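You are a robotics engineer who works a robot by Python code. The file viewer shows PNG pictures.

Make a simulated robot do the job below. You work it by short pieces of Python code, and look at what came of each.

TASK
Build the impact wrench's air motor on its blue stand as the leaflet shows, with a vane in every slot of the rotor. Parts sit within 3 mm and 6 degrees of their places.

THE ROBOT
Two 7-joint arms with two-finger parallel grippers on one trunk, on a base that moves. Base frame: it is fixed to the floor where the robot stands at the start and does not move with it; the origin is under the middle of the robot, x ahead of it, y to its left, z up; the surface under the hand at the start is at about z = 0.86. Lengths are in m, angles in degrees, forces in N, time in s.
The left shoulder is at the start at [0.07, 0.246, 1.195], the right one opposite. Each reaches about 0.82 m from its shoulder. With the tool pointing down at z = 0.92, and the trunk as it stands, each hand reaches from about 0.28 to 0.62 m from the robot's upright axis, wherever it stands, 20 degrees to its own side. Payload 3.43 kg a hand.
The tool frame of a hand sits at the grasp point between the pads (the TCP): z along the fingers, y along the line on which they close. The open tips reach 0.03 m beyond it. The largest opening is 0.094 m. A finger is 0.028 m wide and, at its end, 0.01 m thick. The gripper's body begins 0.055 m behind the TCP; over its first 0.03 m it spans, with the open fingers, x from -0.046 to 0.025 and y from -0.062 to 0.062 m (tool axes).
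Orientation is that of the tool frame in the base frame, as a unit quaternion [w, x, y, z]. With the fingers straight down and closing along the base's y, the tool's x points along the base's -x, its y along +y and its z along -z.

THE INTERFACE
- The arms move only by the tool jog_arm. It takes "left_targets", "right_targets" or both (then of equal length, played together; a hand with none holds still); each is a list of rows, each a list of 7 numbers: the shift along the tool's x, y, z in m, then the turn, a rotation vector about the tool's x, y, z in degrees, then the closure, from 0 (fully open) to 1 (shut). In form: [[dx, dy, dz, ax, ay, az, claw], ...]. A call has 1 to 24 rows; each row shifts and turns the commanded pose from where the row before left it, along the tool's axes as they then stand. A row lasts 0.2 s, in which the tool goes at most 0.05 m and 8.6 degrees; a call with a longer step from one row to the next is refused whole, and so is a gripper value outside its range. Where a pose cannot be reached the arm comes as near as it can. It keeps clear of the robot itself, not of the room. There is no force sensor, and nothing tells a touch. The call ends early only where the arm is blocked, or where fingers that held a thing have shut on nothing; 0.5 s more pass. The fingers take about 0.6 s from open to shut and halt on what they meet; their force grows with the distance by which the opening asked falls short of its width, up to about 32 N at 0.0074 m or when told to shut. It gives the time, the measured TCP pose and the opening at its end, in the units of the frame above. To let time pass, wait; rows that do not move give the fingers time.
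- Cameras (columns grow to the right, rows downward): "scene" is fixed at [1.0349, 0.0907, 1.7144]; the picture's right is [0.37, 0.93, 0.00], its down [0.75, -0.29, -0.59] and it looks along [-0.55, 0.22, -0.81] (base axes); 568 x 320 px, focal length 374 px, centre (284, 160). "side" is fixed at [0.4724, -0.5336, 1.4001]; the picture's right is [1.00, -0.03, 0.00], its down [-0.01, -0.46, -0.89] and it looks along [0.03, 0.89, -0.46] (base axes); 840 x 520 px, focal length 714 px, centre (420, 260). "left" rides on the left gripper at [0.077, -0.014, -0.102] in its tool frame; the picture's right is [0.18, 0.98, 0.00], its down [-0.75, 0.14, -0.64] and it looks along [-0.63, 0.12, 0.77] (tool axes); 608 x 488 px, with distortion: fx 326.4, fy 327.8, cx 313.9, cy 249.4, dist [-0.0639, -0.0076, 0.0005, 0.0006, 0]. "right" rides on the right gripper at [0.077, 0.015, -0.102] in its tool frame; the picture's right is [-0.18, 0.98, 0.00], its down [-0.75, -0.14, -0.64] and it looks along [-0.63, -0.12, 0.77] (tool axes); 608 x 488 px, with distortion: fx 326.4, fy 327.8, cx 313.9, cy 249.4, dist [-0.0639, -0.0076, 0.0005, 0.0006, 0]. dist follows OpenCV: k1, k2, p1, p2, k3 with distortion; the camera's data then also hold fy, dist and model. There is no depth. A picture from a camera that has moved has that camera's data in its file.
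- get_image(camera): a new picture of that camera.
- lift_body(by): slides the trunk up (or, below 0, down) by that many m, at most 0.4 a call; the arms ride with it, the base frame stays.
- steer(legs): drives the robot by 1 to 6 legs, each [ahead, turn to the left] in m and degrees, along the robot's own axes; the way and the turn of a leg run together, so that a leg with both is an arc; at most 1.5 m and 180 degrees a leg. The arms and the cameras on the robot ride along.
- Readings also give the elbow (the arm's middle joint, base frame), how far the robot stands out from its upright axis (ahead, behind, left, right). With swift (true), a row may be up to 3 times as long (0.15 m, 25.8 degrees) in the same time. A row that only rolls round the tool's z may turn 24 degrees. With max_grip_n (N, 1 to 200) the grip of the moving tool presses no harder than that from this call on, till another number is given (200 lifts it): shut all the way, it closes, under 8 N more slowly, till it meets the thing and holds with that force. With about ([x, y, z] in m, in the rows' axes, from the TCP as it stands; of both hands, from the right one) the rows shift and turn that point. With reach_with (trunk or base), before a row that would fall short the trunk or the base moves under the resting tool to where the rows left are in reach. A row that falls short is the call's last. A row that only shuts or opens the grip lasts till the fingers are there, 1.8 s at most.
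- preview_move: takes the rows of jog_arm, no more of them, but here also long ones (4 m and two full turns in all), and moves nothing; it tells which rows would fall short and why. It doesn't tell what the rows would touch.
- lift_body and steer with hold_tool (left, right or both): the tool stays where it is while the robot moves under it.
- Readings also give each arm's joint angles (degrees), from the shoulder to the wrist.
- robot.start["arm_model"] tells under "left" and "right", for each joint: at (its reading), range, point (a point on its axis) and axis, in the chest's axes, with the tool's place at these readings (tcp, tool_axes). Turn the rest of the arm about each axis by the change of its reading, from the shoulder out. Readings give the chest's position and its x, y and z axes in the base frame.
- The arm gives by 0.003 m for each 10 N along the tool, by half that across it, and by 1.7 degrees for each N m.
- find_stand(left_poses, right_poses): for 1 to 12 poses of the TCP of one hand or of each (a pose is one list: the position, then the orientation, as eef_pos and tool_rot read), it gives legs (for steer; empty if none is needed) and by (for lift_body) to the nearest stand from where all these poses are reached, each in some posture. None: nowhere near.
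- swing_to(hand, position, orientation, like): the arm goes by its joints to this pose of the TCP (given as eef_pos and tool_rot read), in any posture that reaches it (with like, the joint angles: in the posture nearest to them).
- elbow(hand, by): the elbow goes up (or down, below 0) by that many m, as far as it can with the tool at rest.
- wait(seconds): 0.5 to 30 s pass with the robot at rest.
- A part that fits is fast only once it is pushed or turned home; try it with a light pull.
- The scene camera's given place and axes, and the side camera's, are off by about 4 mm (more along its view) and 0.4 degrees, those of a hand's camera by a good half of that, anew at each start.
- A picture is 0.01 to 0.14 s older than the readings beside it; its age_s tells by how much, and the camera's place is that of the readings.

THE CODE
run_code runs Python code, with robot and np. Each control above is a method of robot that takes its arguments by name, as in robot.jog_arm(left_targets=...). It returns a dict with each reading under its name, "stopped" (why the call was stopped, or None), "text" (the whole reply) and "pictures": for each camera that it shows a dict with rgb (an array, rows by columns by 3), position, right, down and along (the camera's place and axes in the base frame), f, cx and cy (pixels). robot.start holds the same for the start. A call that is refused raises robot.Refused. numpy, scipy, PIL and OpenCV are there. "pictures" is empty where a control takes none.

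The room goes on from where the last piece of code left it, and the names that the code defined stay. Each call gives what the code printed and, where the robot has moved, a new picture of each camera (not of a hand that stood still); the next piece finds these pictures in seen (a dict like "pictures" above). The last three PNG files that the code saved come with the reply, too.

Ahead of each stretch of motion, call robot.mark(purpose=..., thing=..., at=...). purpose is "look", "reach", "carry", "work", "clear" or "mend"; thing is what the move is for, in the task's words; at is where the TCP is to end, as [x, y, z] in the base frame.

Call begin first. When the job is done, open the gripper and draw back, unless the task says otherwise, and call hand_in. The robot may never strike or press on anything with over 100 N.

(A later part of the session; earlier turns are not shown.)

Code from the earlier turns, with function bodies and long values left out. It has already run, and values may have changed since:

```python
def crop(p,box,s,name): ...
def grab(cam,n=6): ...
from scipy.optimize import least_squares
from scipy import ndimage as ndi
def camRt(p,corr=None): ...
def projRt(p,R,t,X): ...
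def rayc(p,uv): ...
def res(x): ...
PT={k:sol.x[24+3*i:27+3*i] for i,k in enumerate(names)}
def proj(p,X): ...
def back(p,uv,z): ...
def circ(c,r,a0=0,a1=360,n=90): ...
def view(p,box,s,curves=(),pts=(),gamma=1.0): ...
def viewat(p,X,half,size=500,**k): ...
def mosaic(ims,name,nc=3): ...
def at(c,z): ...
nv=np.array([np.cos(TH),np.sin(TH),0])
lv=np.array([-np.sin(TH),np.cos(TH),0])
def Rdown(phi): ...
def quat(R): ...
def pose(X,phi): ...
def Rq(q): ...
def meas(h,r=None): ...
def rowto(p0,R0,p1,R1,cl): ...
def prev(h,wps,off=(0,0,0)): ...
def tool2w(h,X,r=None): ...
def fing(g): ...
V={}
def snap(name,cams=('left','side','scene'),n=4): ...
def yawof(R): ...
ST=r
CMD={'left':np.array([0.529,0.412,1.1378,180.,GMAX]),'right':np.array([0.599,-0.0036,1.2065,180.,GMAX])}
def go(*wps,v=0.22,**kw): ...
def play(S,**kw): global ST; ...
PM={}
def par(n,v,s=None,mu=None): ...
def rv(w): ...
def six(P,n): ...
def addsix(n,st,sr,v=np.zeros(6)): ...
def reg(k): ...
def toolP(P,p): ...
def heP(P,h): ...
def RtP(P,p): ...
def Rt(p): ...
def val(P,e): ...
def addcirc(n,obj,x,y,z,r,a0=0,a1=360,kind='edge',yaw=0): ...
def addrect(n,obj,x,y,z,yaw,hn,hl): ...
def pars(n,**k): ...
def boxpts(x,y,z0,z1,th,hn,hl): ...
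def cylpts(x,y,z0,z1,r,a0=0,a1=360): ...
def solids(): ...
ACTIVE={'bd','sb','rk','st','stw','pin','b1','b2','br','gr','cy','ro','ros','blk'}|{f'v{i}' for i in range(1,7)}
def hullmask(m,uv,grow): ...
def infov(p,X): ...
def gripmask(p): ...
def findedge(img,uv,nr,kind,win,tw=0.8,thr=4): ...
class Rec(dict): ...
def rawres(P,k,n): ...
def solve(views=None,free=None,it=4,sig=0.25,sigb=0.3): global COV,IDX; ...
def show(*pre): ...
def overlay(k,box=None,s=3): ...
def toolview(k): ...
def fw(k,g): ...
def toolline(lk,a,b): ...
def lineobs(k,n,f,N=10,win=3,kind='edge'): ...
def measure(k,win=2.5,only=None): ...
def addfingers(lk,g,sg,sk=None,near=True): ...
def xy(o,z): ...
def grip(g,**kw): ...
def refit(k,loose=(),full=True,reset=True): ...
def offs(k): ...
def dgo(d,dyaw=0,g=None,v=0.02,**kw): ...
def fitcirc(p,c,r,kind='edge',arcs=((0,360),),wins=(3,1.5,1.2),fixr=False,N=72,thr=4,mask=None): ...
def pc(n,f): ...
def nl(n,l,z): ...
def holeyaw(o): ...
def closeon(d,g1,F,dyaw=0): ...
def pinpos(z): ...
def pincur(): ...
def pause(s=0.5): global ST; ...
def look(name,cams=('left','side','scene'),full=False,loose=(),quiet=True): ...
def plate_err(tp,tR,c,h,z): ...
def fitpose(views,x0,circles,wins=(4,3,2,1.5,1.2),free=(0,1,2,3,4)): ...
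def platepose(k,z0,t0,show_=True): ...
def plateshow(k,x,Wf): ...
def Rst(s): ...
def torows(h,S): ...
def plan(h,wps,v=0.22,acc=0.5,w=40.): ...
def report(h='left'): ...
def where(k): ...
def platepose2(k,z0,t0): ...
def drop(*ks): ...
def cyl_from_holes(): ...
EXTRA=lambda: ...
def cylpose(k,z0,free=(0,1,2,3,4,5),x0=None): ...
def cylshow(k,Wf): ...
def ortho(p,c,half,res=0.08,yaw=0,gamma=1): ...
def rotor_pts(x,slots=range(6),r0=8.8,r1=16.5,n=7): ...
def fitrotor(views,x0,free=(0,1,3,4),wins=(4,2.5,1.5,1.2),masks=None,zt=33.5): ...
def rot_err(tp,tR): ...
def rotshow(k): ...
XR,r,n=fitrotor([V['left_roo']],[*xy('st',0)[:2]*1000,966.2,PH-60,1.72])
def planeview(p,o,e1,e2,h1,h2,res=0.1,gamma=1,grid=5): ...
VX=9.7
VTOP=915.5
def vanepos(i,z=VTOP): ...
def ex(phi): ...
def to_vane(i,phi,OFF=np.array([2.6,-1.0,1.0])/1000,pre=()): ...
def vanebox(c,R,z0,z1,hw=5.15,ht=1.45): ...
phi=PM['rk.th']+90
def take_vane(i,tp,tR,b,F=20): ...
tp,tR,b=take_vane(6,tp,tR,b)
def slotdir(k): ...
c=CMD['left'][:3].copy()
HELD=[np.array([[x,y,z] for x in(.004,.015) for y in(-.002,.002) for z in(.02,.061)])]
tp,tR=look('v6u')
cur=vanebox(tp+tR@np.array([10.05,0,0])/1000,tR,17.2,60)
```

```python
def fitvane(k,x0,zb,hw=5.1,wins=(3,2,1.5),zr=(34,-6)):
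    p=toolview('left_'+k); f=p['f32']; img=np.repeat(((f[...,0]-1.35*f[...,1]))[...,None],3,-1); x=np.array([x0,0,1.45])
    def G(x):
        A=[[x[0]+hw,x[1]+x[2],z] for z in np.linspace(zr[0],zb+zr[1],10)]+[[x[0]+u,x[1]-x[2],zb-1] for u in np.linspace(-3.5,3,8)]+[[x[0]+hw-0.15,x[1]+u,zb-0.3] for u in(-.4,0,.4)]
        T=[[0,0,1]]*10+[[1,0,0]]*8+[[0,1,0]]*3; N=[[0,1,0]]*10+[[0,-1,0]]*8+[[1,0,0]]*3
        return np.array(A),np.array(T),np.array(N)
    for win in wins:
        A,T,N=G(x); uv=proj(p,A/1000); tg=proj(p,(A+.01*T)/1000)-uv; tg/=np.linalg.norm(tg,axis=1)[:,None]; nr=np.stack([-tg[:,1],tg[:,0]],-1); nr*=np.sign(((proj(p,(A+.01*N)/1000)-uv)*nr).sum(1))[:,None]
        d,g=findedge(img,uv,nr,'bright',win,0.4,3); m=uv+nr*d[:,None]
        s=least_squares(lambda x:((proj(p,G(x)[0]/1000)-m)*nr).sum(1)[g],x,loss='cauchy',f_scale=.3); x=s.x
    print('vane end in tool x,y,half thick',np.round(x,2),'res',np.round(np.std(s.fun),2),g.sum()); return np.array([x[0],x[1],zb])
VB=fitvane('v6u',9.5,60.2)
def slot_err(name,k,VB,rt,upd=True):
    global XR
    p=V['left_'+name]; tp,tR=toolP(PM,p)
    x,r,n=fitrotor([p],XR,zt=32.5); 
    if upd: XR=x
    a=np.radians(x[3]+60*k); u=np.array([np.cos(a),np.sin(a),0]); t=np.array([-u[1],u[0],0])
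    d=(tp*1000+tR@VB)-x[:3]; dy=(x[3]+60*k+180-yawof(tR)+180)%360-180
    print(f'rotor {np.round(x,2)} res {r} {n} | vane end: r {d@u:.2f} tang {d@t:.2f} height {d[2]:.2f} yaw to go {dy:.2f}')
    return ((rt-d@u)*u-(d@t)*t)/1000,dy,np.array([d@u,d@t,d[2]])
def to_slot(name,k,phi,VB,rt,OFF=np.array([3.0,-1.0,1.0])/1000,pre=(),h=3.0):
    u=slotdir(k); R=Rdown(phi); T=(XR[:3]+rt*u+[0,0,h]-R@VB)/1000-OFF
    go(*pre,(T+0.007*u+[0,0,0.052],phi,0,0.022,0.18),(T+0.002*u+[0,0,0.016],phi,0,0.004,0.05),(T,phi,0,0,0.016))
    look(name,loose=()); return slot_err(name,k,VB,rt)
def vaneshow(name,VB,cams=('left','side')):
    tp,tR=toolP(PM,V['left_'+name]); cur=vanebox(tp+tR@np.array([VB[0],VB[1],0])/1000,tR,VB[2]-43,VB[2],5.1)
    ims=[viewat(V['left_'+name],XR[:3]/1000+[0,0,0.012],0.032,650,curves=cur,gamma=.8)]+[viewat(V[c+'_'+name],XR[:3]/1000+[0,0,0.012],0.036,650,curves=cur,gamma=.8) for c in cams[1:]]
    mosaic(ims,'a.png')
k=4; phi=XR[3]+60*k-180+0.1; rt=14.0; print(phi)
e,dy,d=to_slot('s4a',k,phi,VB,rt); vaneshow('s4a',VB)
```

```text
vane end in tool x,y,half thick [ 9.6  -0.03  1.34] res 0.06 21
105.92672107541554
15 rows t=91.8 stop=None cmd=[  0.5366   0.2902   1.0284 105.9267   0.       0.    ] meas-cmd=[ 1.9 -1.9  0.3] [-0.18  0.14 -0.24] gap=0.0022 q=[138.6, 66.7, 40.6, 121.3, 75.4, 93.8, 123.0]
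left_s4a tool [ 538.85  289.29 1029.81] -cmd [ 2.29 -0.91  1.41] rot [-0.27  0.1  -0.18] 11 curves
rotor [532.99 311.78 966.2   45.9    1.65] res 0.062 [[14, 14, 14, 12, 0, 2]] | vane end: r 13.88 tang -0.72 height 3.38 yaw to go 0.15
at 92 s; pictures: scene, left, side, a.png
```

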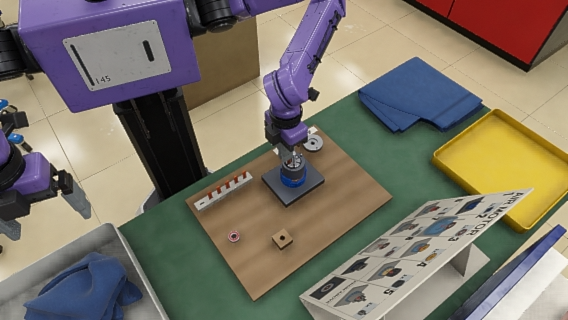

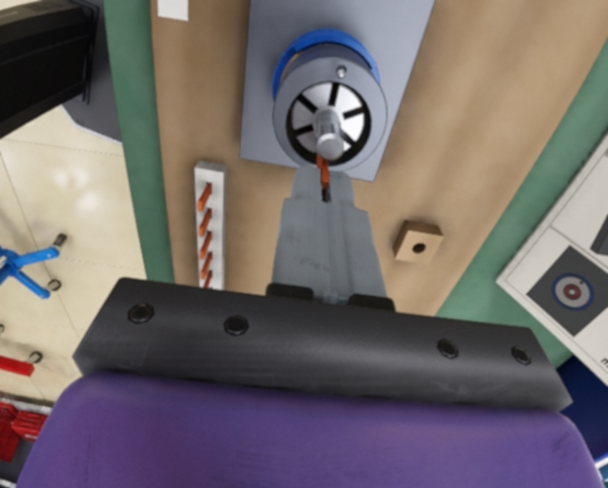

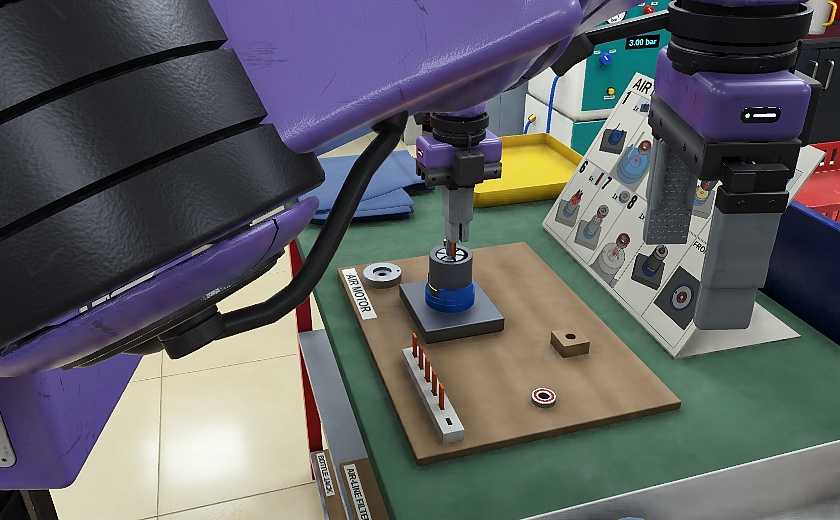

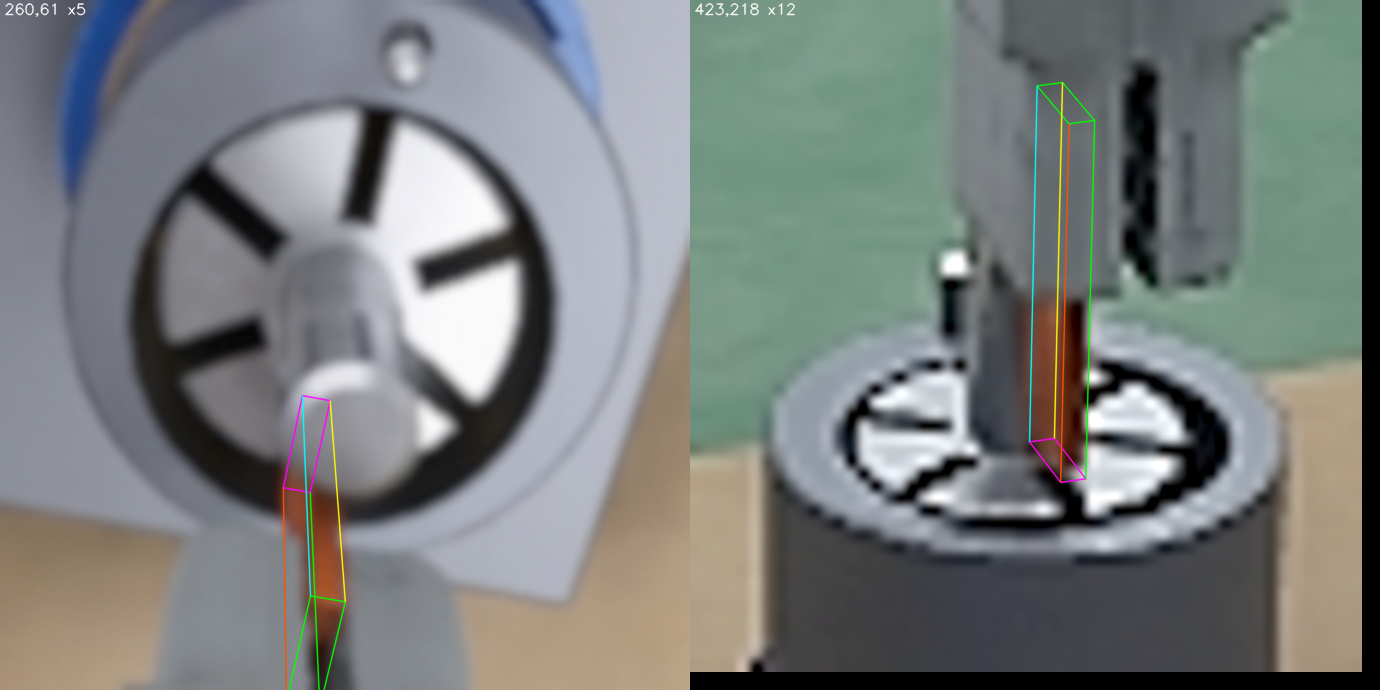

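```python
def align(base,k,VB,rt,e,dy,d,tolt=0.22,tolr=0.6,nmax=4):
    for j in range(nmax):
        if abs(d[1])<tolt and abs(d[0]-rt)<tolr and d[2]<1.8: break
        dz=-max(0,min(d[2]-1.2,2.2)) if j else -(d[2]-1.6)
        dgo(e+[0,0,dz/1000],dy if abs(dy)>0.3 else 0,v=0.008)
        nm=f'{base}{len(V)}'; look(nm,('left',)); e,dy,d=slot_err(nm,k,VB,rt); drop('left_'+nm)
    return e,dy,d
e,dy,d=align('s4b',k,VB,rt,e,dy,d)
```

```text
2 rows t=92.5 stop=None cmd=[  0.5373   0.2903   1.0266 105.9267   0.       0.    ] meas-cmd=[ 2.  -0.9  0.2] [-0.18  0.14 -0.24] gap=0.0022 q=[138.2, 66.5, 40.7, 121.1, 75.4, 93.4, 123.2]
left_s4b114 tool [ 539.57  288.92 1027.25] -cmd [ 2.3  -1.36  0.63] rot [-0.23  0.08 -0.2 ] 11 curves
rotor [532.86 311.56 966.2   45.86   1.64] res 0.065 [[14, 14, 14, 12, 0, 2]] | vane end: r 14.23 tang 0.12 height 0.82 yaw to go 0.14
at 92 s; pictures: scene, side
```

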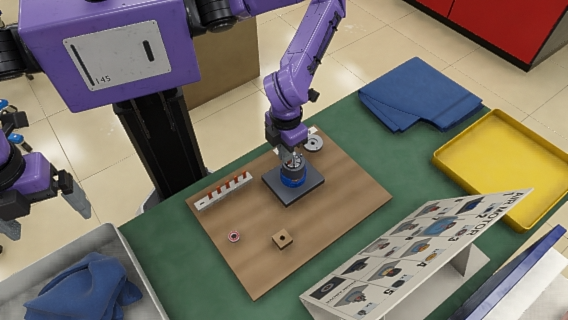

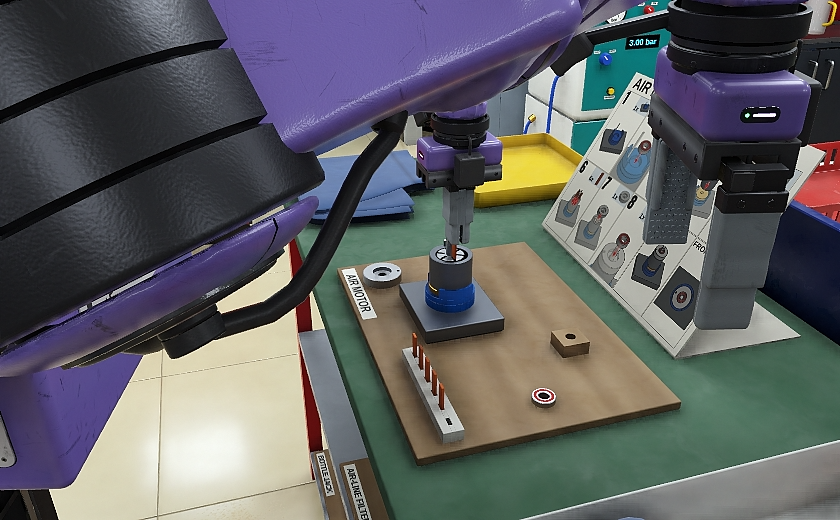

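```python
def vanetop(name):
    f=V['left_'+name]['f32']; pr=(f[168:196,324:327,0]-f[168:196,324:327,1]).mean(1); g=-np.gradient(ndi.gaussian_filter1d(pr,0.7)); j=int(np.argmax(g[2:-2]))+2
    return round(168+j+0.5*(g[j-1]-g[j+1])/(g[j-1]-2*g[j]+g[j+1]),2),round(float(g[j]),1)
dgo([0,0,-0.005],v=0.006)
look('s4c',('left','side')); e,dy,d=slot_err('s4c',k,VB,rt); print(vanetop('v6u'),vanetop('s4a'),vanetop('s4c')); vaneshow('s4c',VB)
```

```text
5 rows t=94.1 stop=None cmd=[  0.5373   0.2903   1.0216 105.9267   0.       0.    ] meas-cmd=[ 2.5 -2.1 -1. ] [-0.18  0.14 -0.24] gap=0.0022 q=[137.5, 66.5, 40.5, 121.3, 75.1, 92.5, 123.7]
left_s4c tool [ 539.62  288.98 1022.14] -cmd [ 2.34 -1.3   0.52] rot [-0.28  0.08 -0.18] 11 curves
rotor [533.02 311.78 966.2   45.92   1.67] res 0.063 [[14, 14, 14, 12, 0, 2]] | vane end: r 14.40 tang -0.07 height -4.30 yaw to go 0.17
(np.float32(181.68), 12.5) (np.float32(181.53), 8.2) (np.float32(188.2), 6.6)
at 94 s; pictures: scene, left, side, a.png
```

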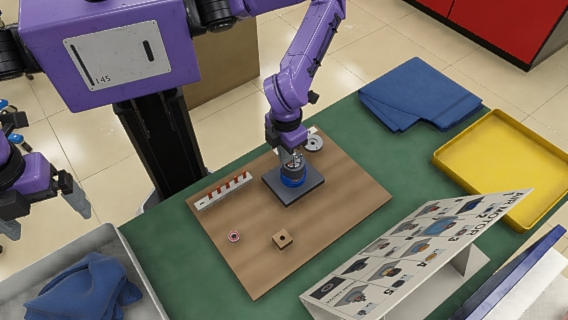

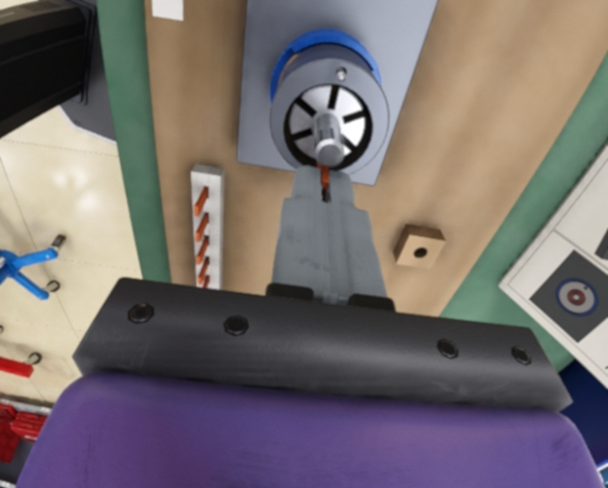

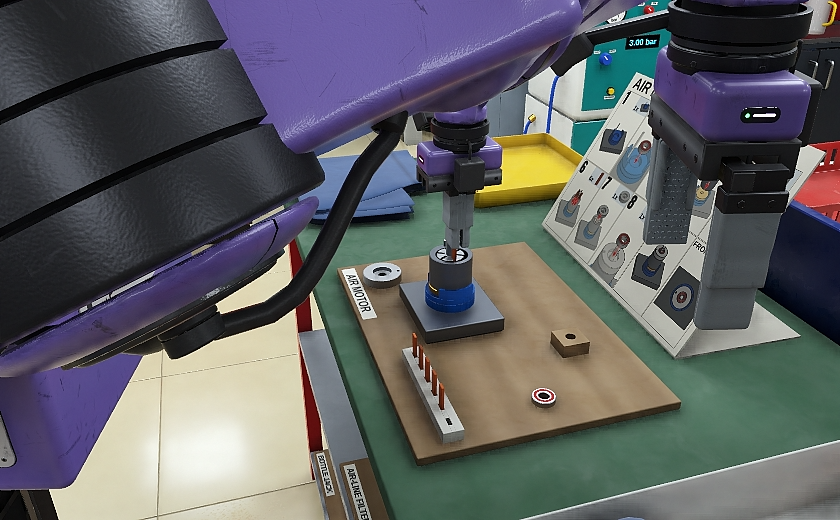

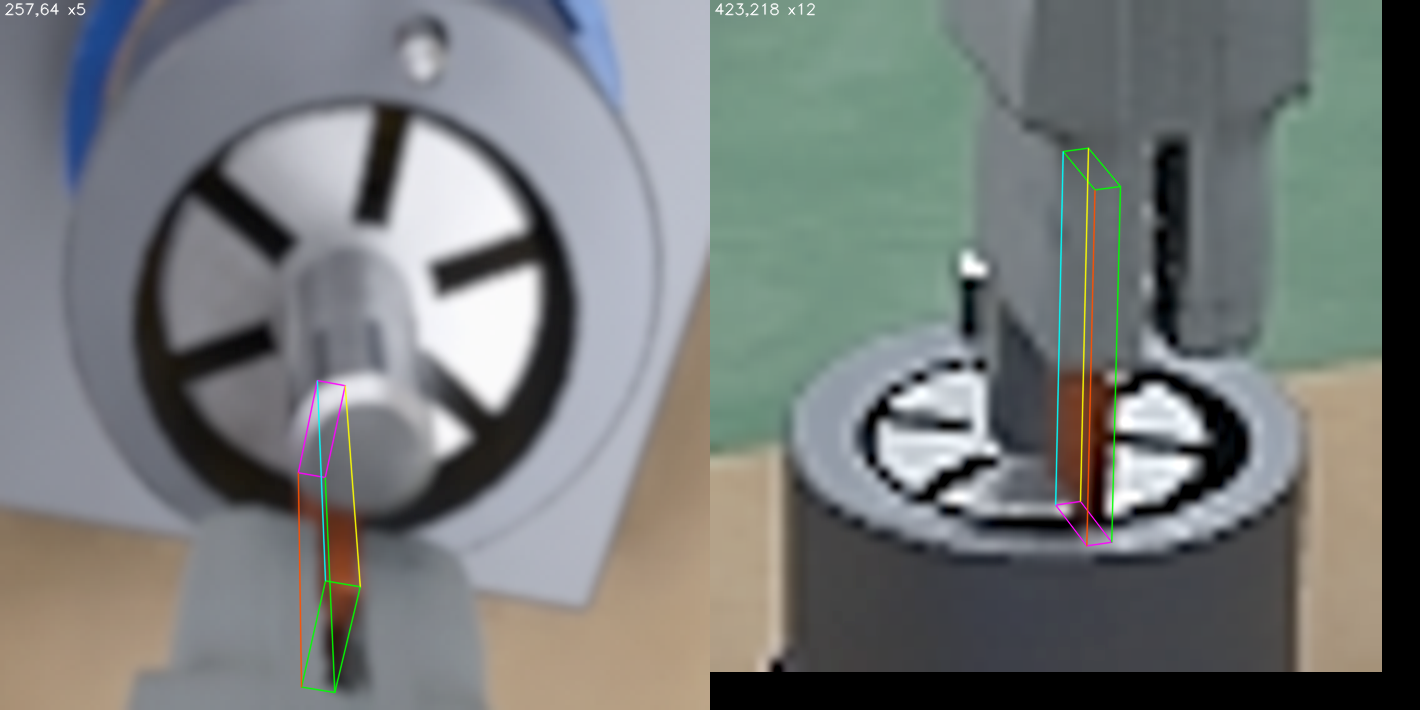

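```python
def tops(*names): mosaic([view(V['left_'+n],(312,160,340,204),10,gamma=.7) for n in names],'b.png',6)
tops('v6u','s4a','s4c')
```

```text
at 94 s; pictures: b.png
```

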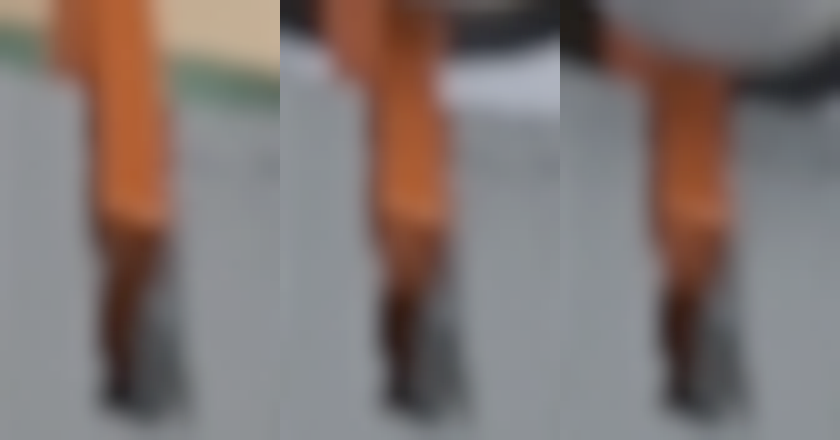

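```python
drop('left_s4c','left_v6d','left_v6g')
def deepen(name,k,VB,rf,d,depth):
    u=slotdir(k); t=np.array([-u[1],u[0],0])
    dgo(((rf-d[0])*u-0.7*d[1]*t+[0,0,-depth-d[2]])/1000,v=0.014)
    look(name,('left','side')); r=slot_err(name,k,VB,rf); drop('left_'+name); return r
e,dy,d=deepen('s4d',k,VB,13.5,d,27.5)
tops('v6u','s4c','s4d'); vaneshow('s4d',VB)
```

```text
9 rows t=96.3 stop=None cmd=[  0.5371   0.2912   0.9984 105.9267   0.       0.    ] meas-cmd=[ 1.2 -2.7 -1.6] [-0.18  0.14 -0.24] gap=0.0022 q=[134.4, 66.5, 39.7, 121.4, 74.0, 88.8, 125.8]
left_s4d tool [539.39 288.97 998.41] -cmd [ 2.31 -2.19 -0.01] rot [-0.24  0.12 -0.17] 11 curves
rotor [533.22 311.34 966.2   45.97   1.7 ] res 0.063 [[14, 14, 14, 2, 0, 0]] | vane end: r 13.82 tang -0.41 height -28.02 yaw to go 0.22
at 96 s; pictures: scene, left, side, b.png, a.png
```

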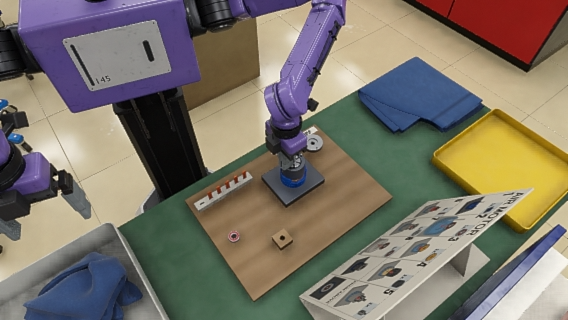

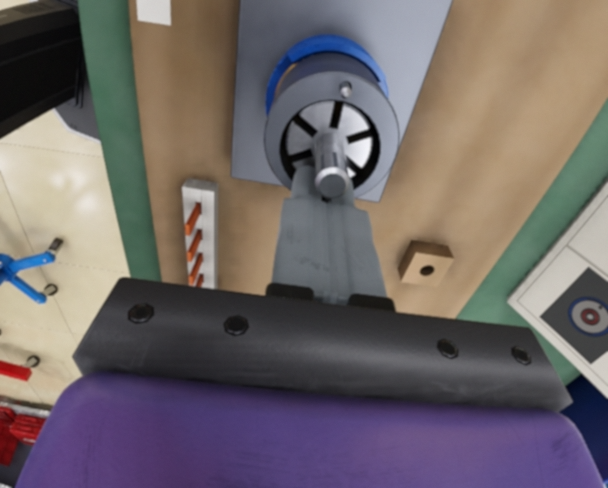

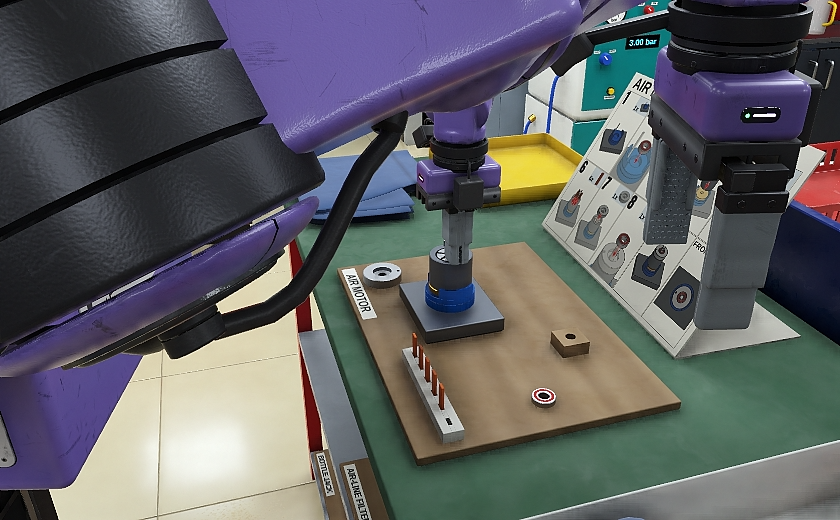

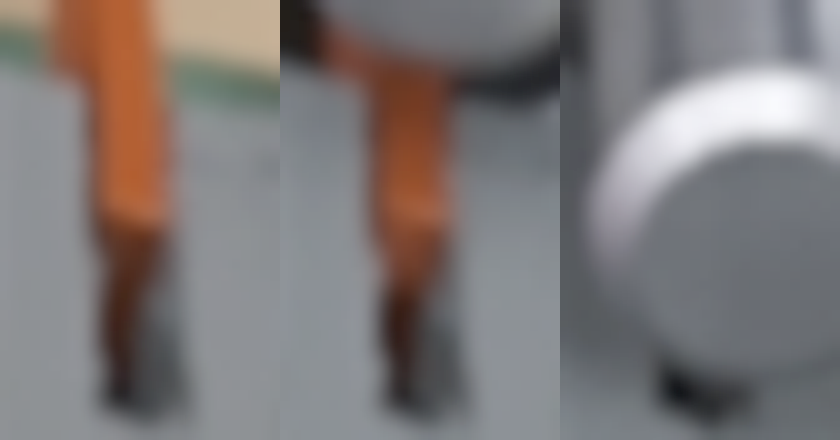

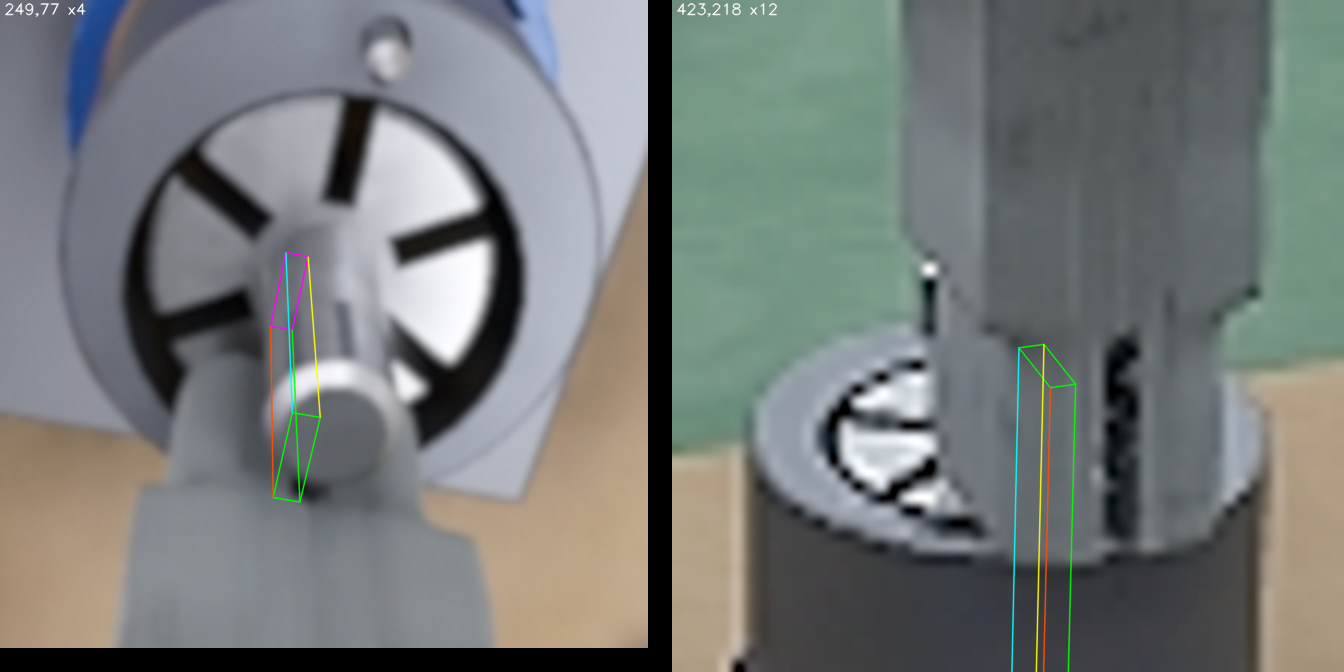

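```python
def release(k,g=0.015):
    global HELD
    c=CMD['left'][:3].copy(); robot.mark(purpose='clear',thing='vane',at=(c+[0,0,0.04]).tolist())
    grip(g); HELD=[]
    return c
def rotorshow(name):
    mosaic([viewat(V['side_'+name],XR[:3]/1000+[0,0,0.006],0.034,600),viewat(V['scene_'+name],XR[:3]/1000,0.04,600)],'a.png')
c=release(4)
phi=PM['rk.th']+90
tp,tR,b=to_vane(5,phi,pre=[(c+0.012*slotdir(4)+[0,0,0.022],None,0.015,0.012,0.05)])
rotorshow('v5h')
```

```text
1 rows t=96.9 stop=None cmd=[  0.5371   0.2912   0.9984 105.9267   0.015    0.    ] meas-cmd=[ 1.3 -2.5 -2. ] [-0.18  0.14 -0.24] gap=0.0151 q=[134.3, 66.5, 39.7, 121.3, 73.9, 88.7, 125.8]
12 rows t=99.8 stop=None cmd=[  0.5103   0.086    0.9505 105.3988   0.024    0.    ] meas-cmd=[1.5 0.3 3.2] [-0.05 -0.25 -0.12] gap=0.0241 q=[114.5, 31.6, 56.8, 119.2, 78.8, 74.5, 163.8]
left_v5h tool [511.71  85.61 952.8 ] -cmd [ 1.38 -0.44  2.3 ] rot [-0.13 -0.14 -0.04] 6 curves
vane top in tool [ 8.9604  0.7078 37.2753]
at 100 s; pictures: scene, left, side, a.png
```

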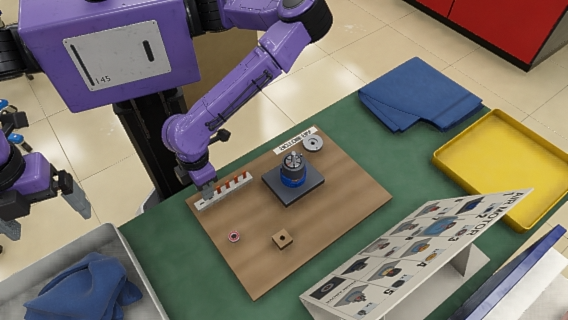

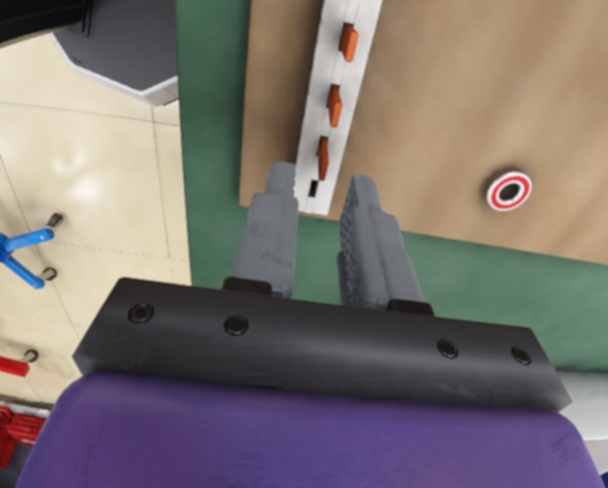

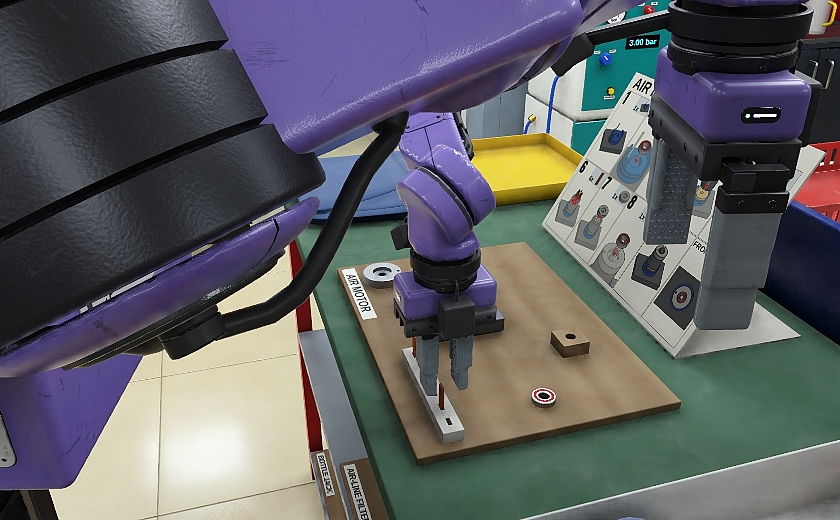

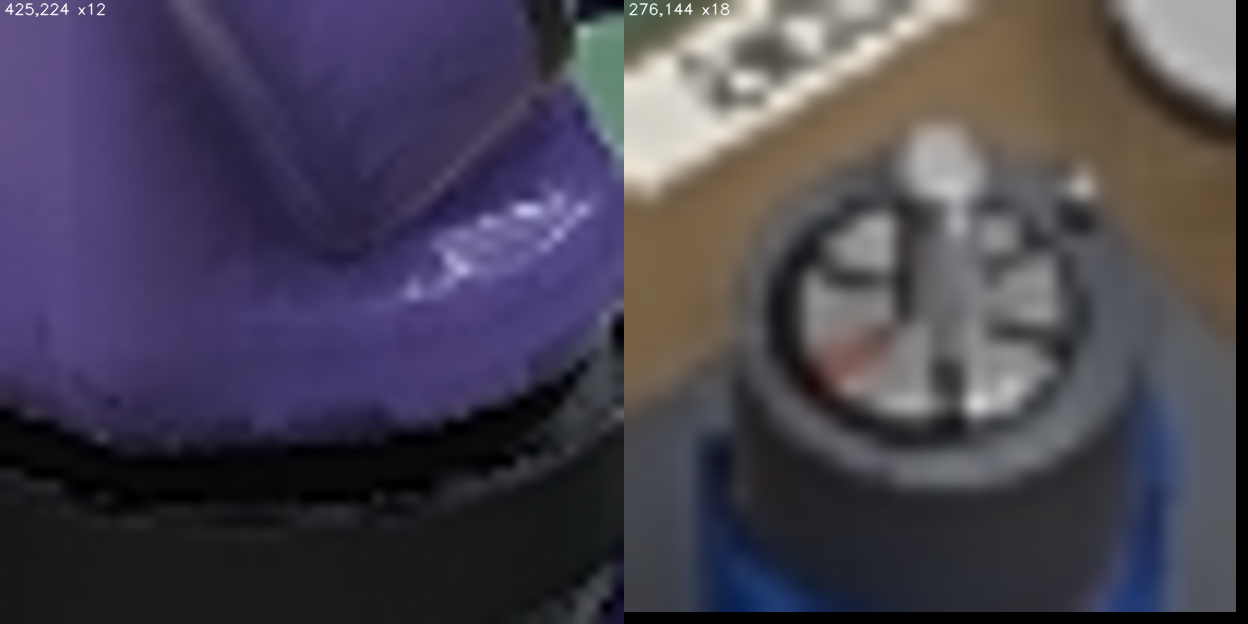

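```python
def lift_vane(i,b,dyaw=0):
    global HELD
    c=CMD['left'][:3].copy(); y=CMD['left'][3]
    go((c+[0,0,0.015],None,0,0.003,0.02),(c+[0,0,0.05],None,0,0.012,0.08),(c+[0,0,0.075]+0.03*nv+0.015*lv,y+dyaw,0,0,0.1))
    HELD=[np.array([[x,y,z] for x in(.004,.015) for y in(-.002,.002) for z in(.02,.061)])]
    tp,tR=look(f'v{i}u'); drop(f'left_v{i}d',f'left_v{i}g')
    VB=fitvane(f'v{i}u',b[0]-0.4,b[2]+43.0)
    cur=vanebox(tp+tR@np.array([VB[0],VB[1],0])/1000,tR,VB[2]-43,VB[2],5.1); X=tp+tR@(VB-[0,0,15])/1000
    mosaic([viewat(V[f'left_v{i}u'],X,0.016,500,curves=cur),viewat(V[f'side_v{i}u'],X,0.022,500,curves=cur)],'a.png')
    return VB
tp,tR,b=take_vane(5,tp,tR,b)
k=5; robot.mark(purpose='carry',thing='vane',at=(XR[:3]/1000+slotdir(k)*0.023+[0,0,0.033]).tolist())
VB=lift_vane(5,b)
phi=XR[3]+60*k-180+0.1; rt=13.9
T=(XR[:3]+rt*slotdir(k)-Rdown(phi)@VB)/1000
for ph_ in(phi,phi+10,phi+20): print(ph_,prev('left',[(T+[0,0,.055],ph_),(T,ph_),(T-[0,0,.028],ph_)])['text'])
```

```text
5 rows t=101.4 stop=None cmd=[  0.5113   0.0855   0.9312 105.3988   0.017    0.    ] meas-cmd=[ 2.7 -1.   0.7] [-0.07 -0.09 -0.12] gap=0.0182 q=[111.9, 30.5, 55.6, 118.0, 77.0, 72.5, 165.2]
left_v5d tool [513.51  85.03 932.39] -cmd [ 2.26 -0.45  1.16] rot [-0.18 -0.16 -0.05] 6 curves
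vane top in tool [ 9.9537 -0.8423 16.8514]
2 rows t=102.4 stop=None cmd=[  0.5104   0.0855   0.9312 105.3988   0.       0.    ] meas-cmd=[ 1.8 -2.3  1.2] [-0.07 -0.09 -0.12] gap=0.0021 q=[111.9, 30.5, 55.7, 118.1, 76.9, 72.4, 165.4]
left_v5g tool [512.38  84.43 932.17] -cmd [ 2.   -1.07  0.94] rot [-0.14 -0.12 -0.04] 5 curves
vane top in tool [10.218   0.4175 16.6381] gap 0.0021
9 rows t=104.8 stop=None cmd=[  0.5354   0.1079   1.0062 105.3988   0.       0.    ] meas-cmd=[ 2.  -0.4  0.1] [-0.07 -0.09 -0.12] gap=0.0021 q=[120.4, 35.8, 58.5, 116.4, 84.1, 81.5, 152.7]
left_v5u tool [ 537.58  106.45 1006.73] -cmd [ 2.23 -1.43  0.51] rot [-0.2  -0.12 -0.04] 6 curves
vane end in tool x,y,half thick [10.35  0.02  1.35] res 0.04 21
166.06967499119978 every row is in reach
176.06967499119978 every row is in reach
186.06967499119978 every row is in reach
at 105 s; pictures: scene, left, side, a.png
```

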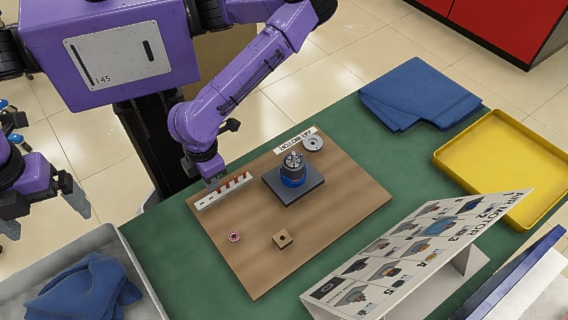

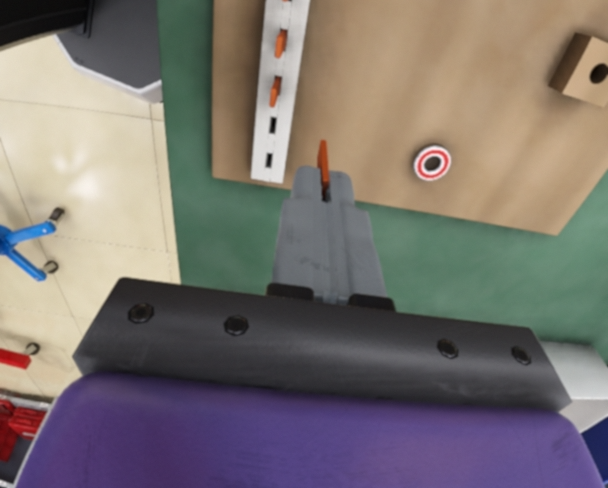

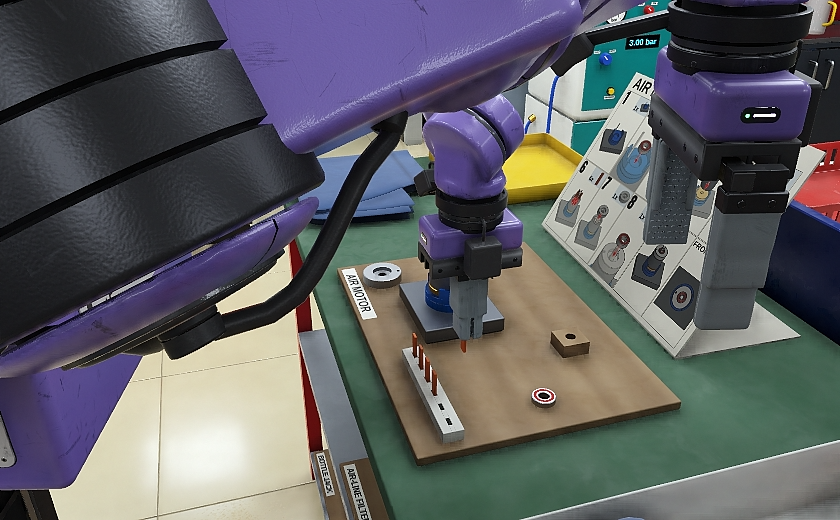

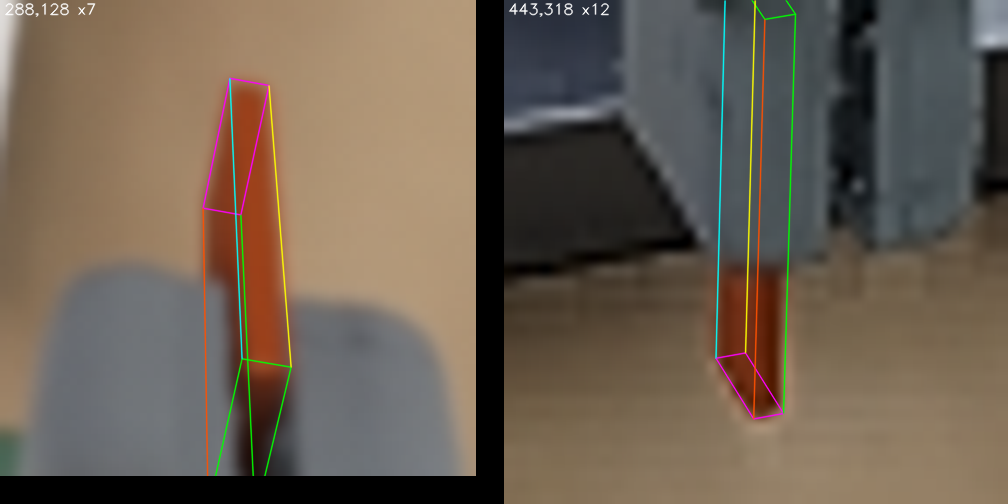

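```python
_fitrotor=fitrotor
def fitrotor(views,x0,**kw):
    return _fitrotor([dict(p,f32=np.repeat(p['f32'][...,2:3],3,-1)) for p in views],x0,**kw)
XR=np.array([533.0,311.7,966.2,45.95,1.67])
c=CMD['left'][:3].copy()
e,dy,d=to_slot('s5a',k,phi,VB,rt,OFF=np.array([2.4,-1.1,0.9])/1000,pre=[([0.562,0.235,1.075],phi-32,0,0.04,0.18)])
e,dy,d=align('s5b',k,VB,rt,e,dy,d)
vaneshow('s5a',VB)
```

```text
18 rows t=109.0 stop=None cmd=[  0.5541   0.3069   1.0279 166.0697   0.       0.    ] meas-cmd=[ 1.2 -1.1  1. ] [ 0.11 -0.01 -0.21] gap=0.0021 q=[93.5, 73.3, 90.0, 116.9, 55.0, 113.5, 172.3]
left_s5a tool [ 556.43  306.03 1028.97] -cmd [ 2.31 -0.89  1.03] rot [ 0.16 -0.03 -0.11] 14 curves
rotor [533.   312.   966.2   45.73   1.66] res 0.077 [[2, 14, 14, 14, 12, 0]] | vane end: r 13.83 tang 0.14 height 3.13 yaw to go -0.23
1 rows t=109.5 stop=None cmd=[  0.5542   0.3068   1.0264 166.0697   0.       0.    ] meas-cmd=[2.4 0.4 0.3] [ 0.24  0.09 -0.21] gap=0.0021 q=[93.4, 73.3, 90.0, 116.8, 55.0, 113.4, 172.3]
left_s5b131 tool [ 556.58  306.1  1027.91] -cmd [ 2.42 -0.66  1.5 ] rot [ 0.2   0.05 -0.11] 14 curves
rotor [533.05 311.99 966.2   45.77   1.66] res 0.083 [[2, 14, 14, 14, 12, 0]] | vane end: r 13.81 tang 0.24 height 2.09 yaw to go -0.19
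1 rows t=109.9 stop=None cmd=[  0.5542   0.3065   1.0255 166.0697   0.       0.    ] meas-cmd=[1.8 0.4 0.4] [ 0.24  0.09 -0.21] gap=0.0021 q=[93.3, 73.2, 90.0, 116.8, 55.0, 113.2, 172.4]
left_s5b132 tool [ 556.54  306.24 1026.77] -cmd [ 2.35 -0.27  1.25] rot [ 0.2   0.02 -0.1 ] 14 curves
rotor [532.91 312.02 966.2   45.72   1.67] res 0.063 [[0, 14, 14, 14, 12, 0]] | vane end: r 13.91 tang 0.39 height 0.95 yaw to go -0.25
1 rows t=110.6 stop=None cmd=[  0.5541   0.3061   1.0255 166.0697   0.       0.    ] meas-cmd=[ 3.9 -0.6 -1.7] [ 0.24  0.09 -0.21] gap=0.0021 q=[93.1, 73.0, 89.9, 116.7, 55.0, 113.0, 172.7]
left_s5b133 tool [ 557.33  304.89 1025.36] -cmd [ 3.24 -1.24 -0.16] rot [ 0.21  0.06 -0.08] 14 curves
rotor [532.93 311.96 966.2   45.74   1.68] res 0.072 [[0, 14, 14, 14, 12, 0]] | vane end: r 14.92 tang -0.68 height -0.45 yaw to go -0.24
1 rows t=111.1 stop=None cmd=[  0.5533   0.307    1.0255 166.0697   0.       0.    ] meas-cmd=[ 4.6 -2.6  0.6] [ 0.24  0.09 -0.21] gap=0.0021 q=[93.2, 73.2, 89.9, 116.9, 55.0, 113.1, 172.6]
left_s5b134 tool [ 556.59  305.2  1026.21] -cmd [ 3.33 -1.84  0.69] rot [ 0.24  0.05 -0.09] 14 curves
rotor [533.03 311.87 966.2   45.72   1.67] res 0.077 [[0, 14, 14, 14, 12, 0]] | vane end: r 14.02 tang -0.45 height 0.39 yaw to go -0.26
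at 111 s; pictures: scene, left, side, a.png
```

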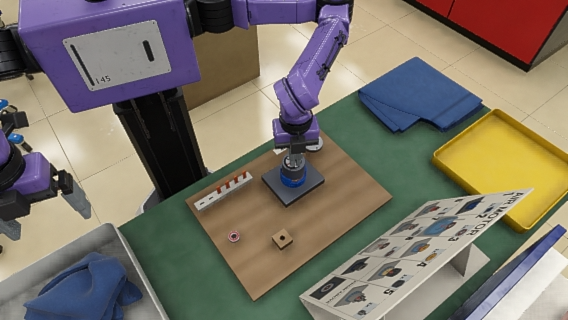

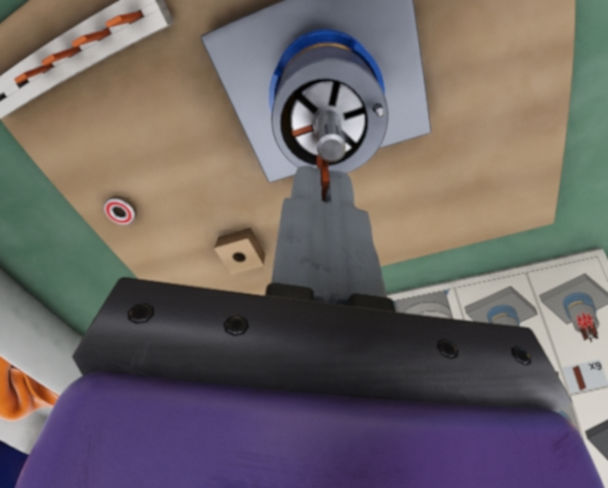

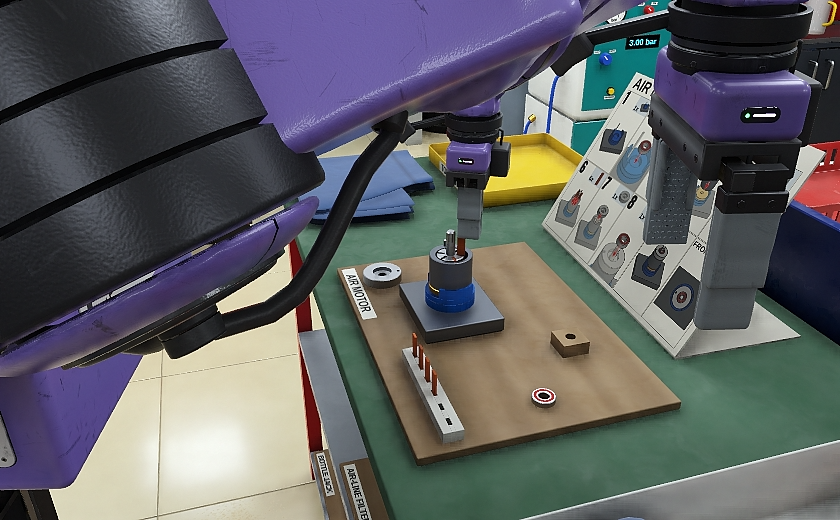

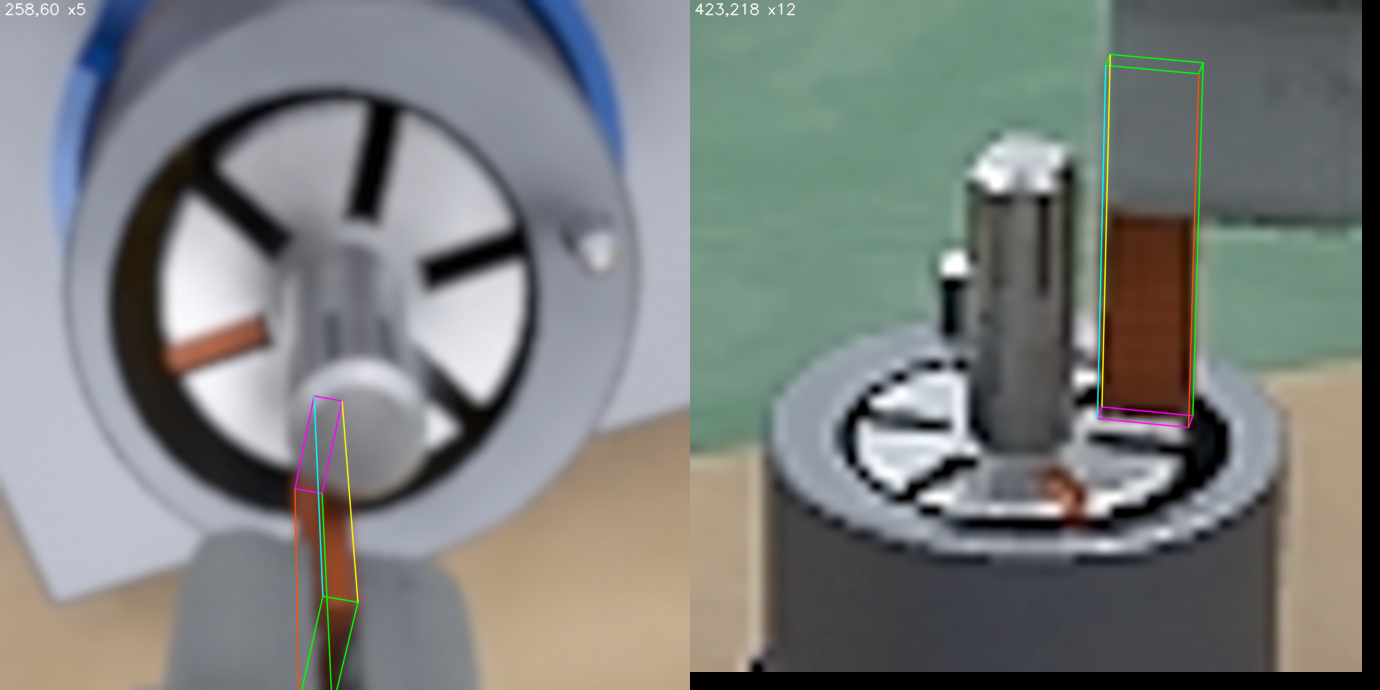

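```python
def enter(name,k,VB,rt,e,d,gain=0.7,depth=4.2):
    dgo(e*gain+[0,0,-(depth+d[2])/1000],v=0.006) if np.linalg.norm(e)<0.00025 else go((CMD['left'][:3]+e*gain+[0,0,-0.0004],None,None),(CMD['left'][:3]+e*gain+[0,0,-(depth+d[2])/1000],None,None),v=0.005)
    look(name,('left','side')); r=slot_err(name,k,VB,rt); drop('left_'+name); return r
e,dy,d=enter('s5c',k,VB,rt,e,d)
tops('v5u','s5a','s5c'); vaneshow('s5c',VB)
```

```text
5 rows t=112.5 stop=None cmd=[  0.5533   0.3074   1.0209 166.0697   0.       0.    ] meas-cmd=[ 2.8  0.  -2.3] [ 0.24  0.09 -0.08] gap=0.0021 q=[91.2, 73.5, 91.3, 117.1, 54.4, 112.7, 172.8]
left_s5c tool [ 555.79  306.47 1020.67] -cmd [ 2.53 -0.89 -0.26] rot [ 0.2   0.05 -0.07] 14 curves
rotor [532.93 312.01 966.2   45.84   1.67] res 0.075 [[0, 14, 14, 14, 12, 0]] | vane end: r 13.08 tang 0.39 height -5.15 yaw to go -0.16
at 112 s; pictures: scene, left, side, b.png, a.png
```

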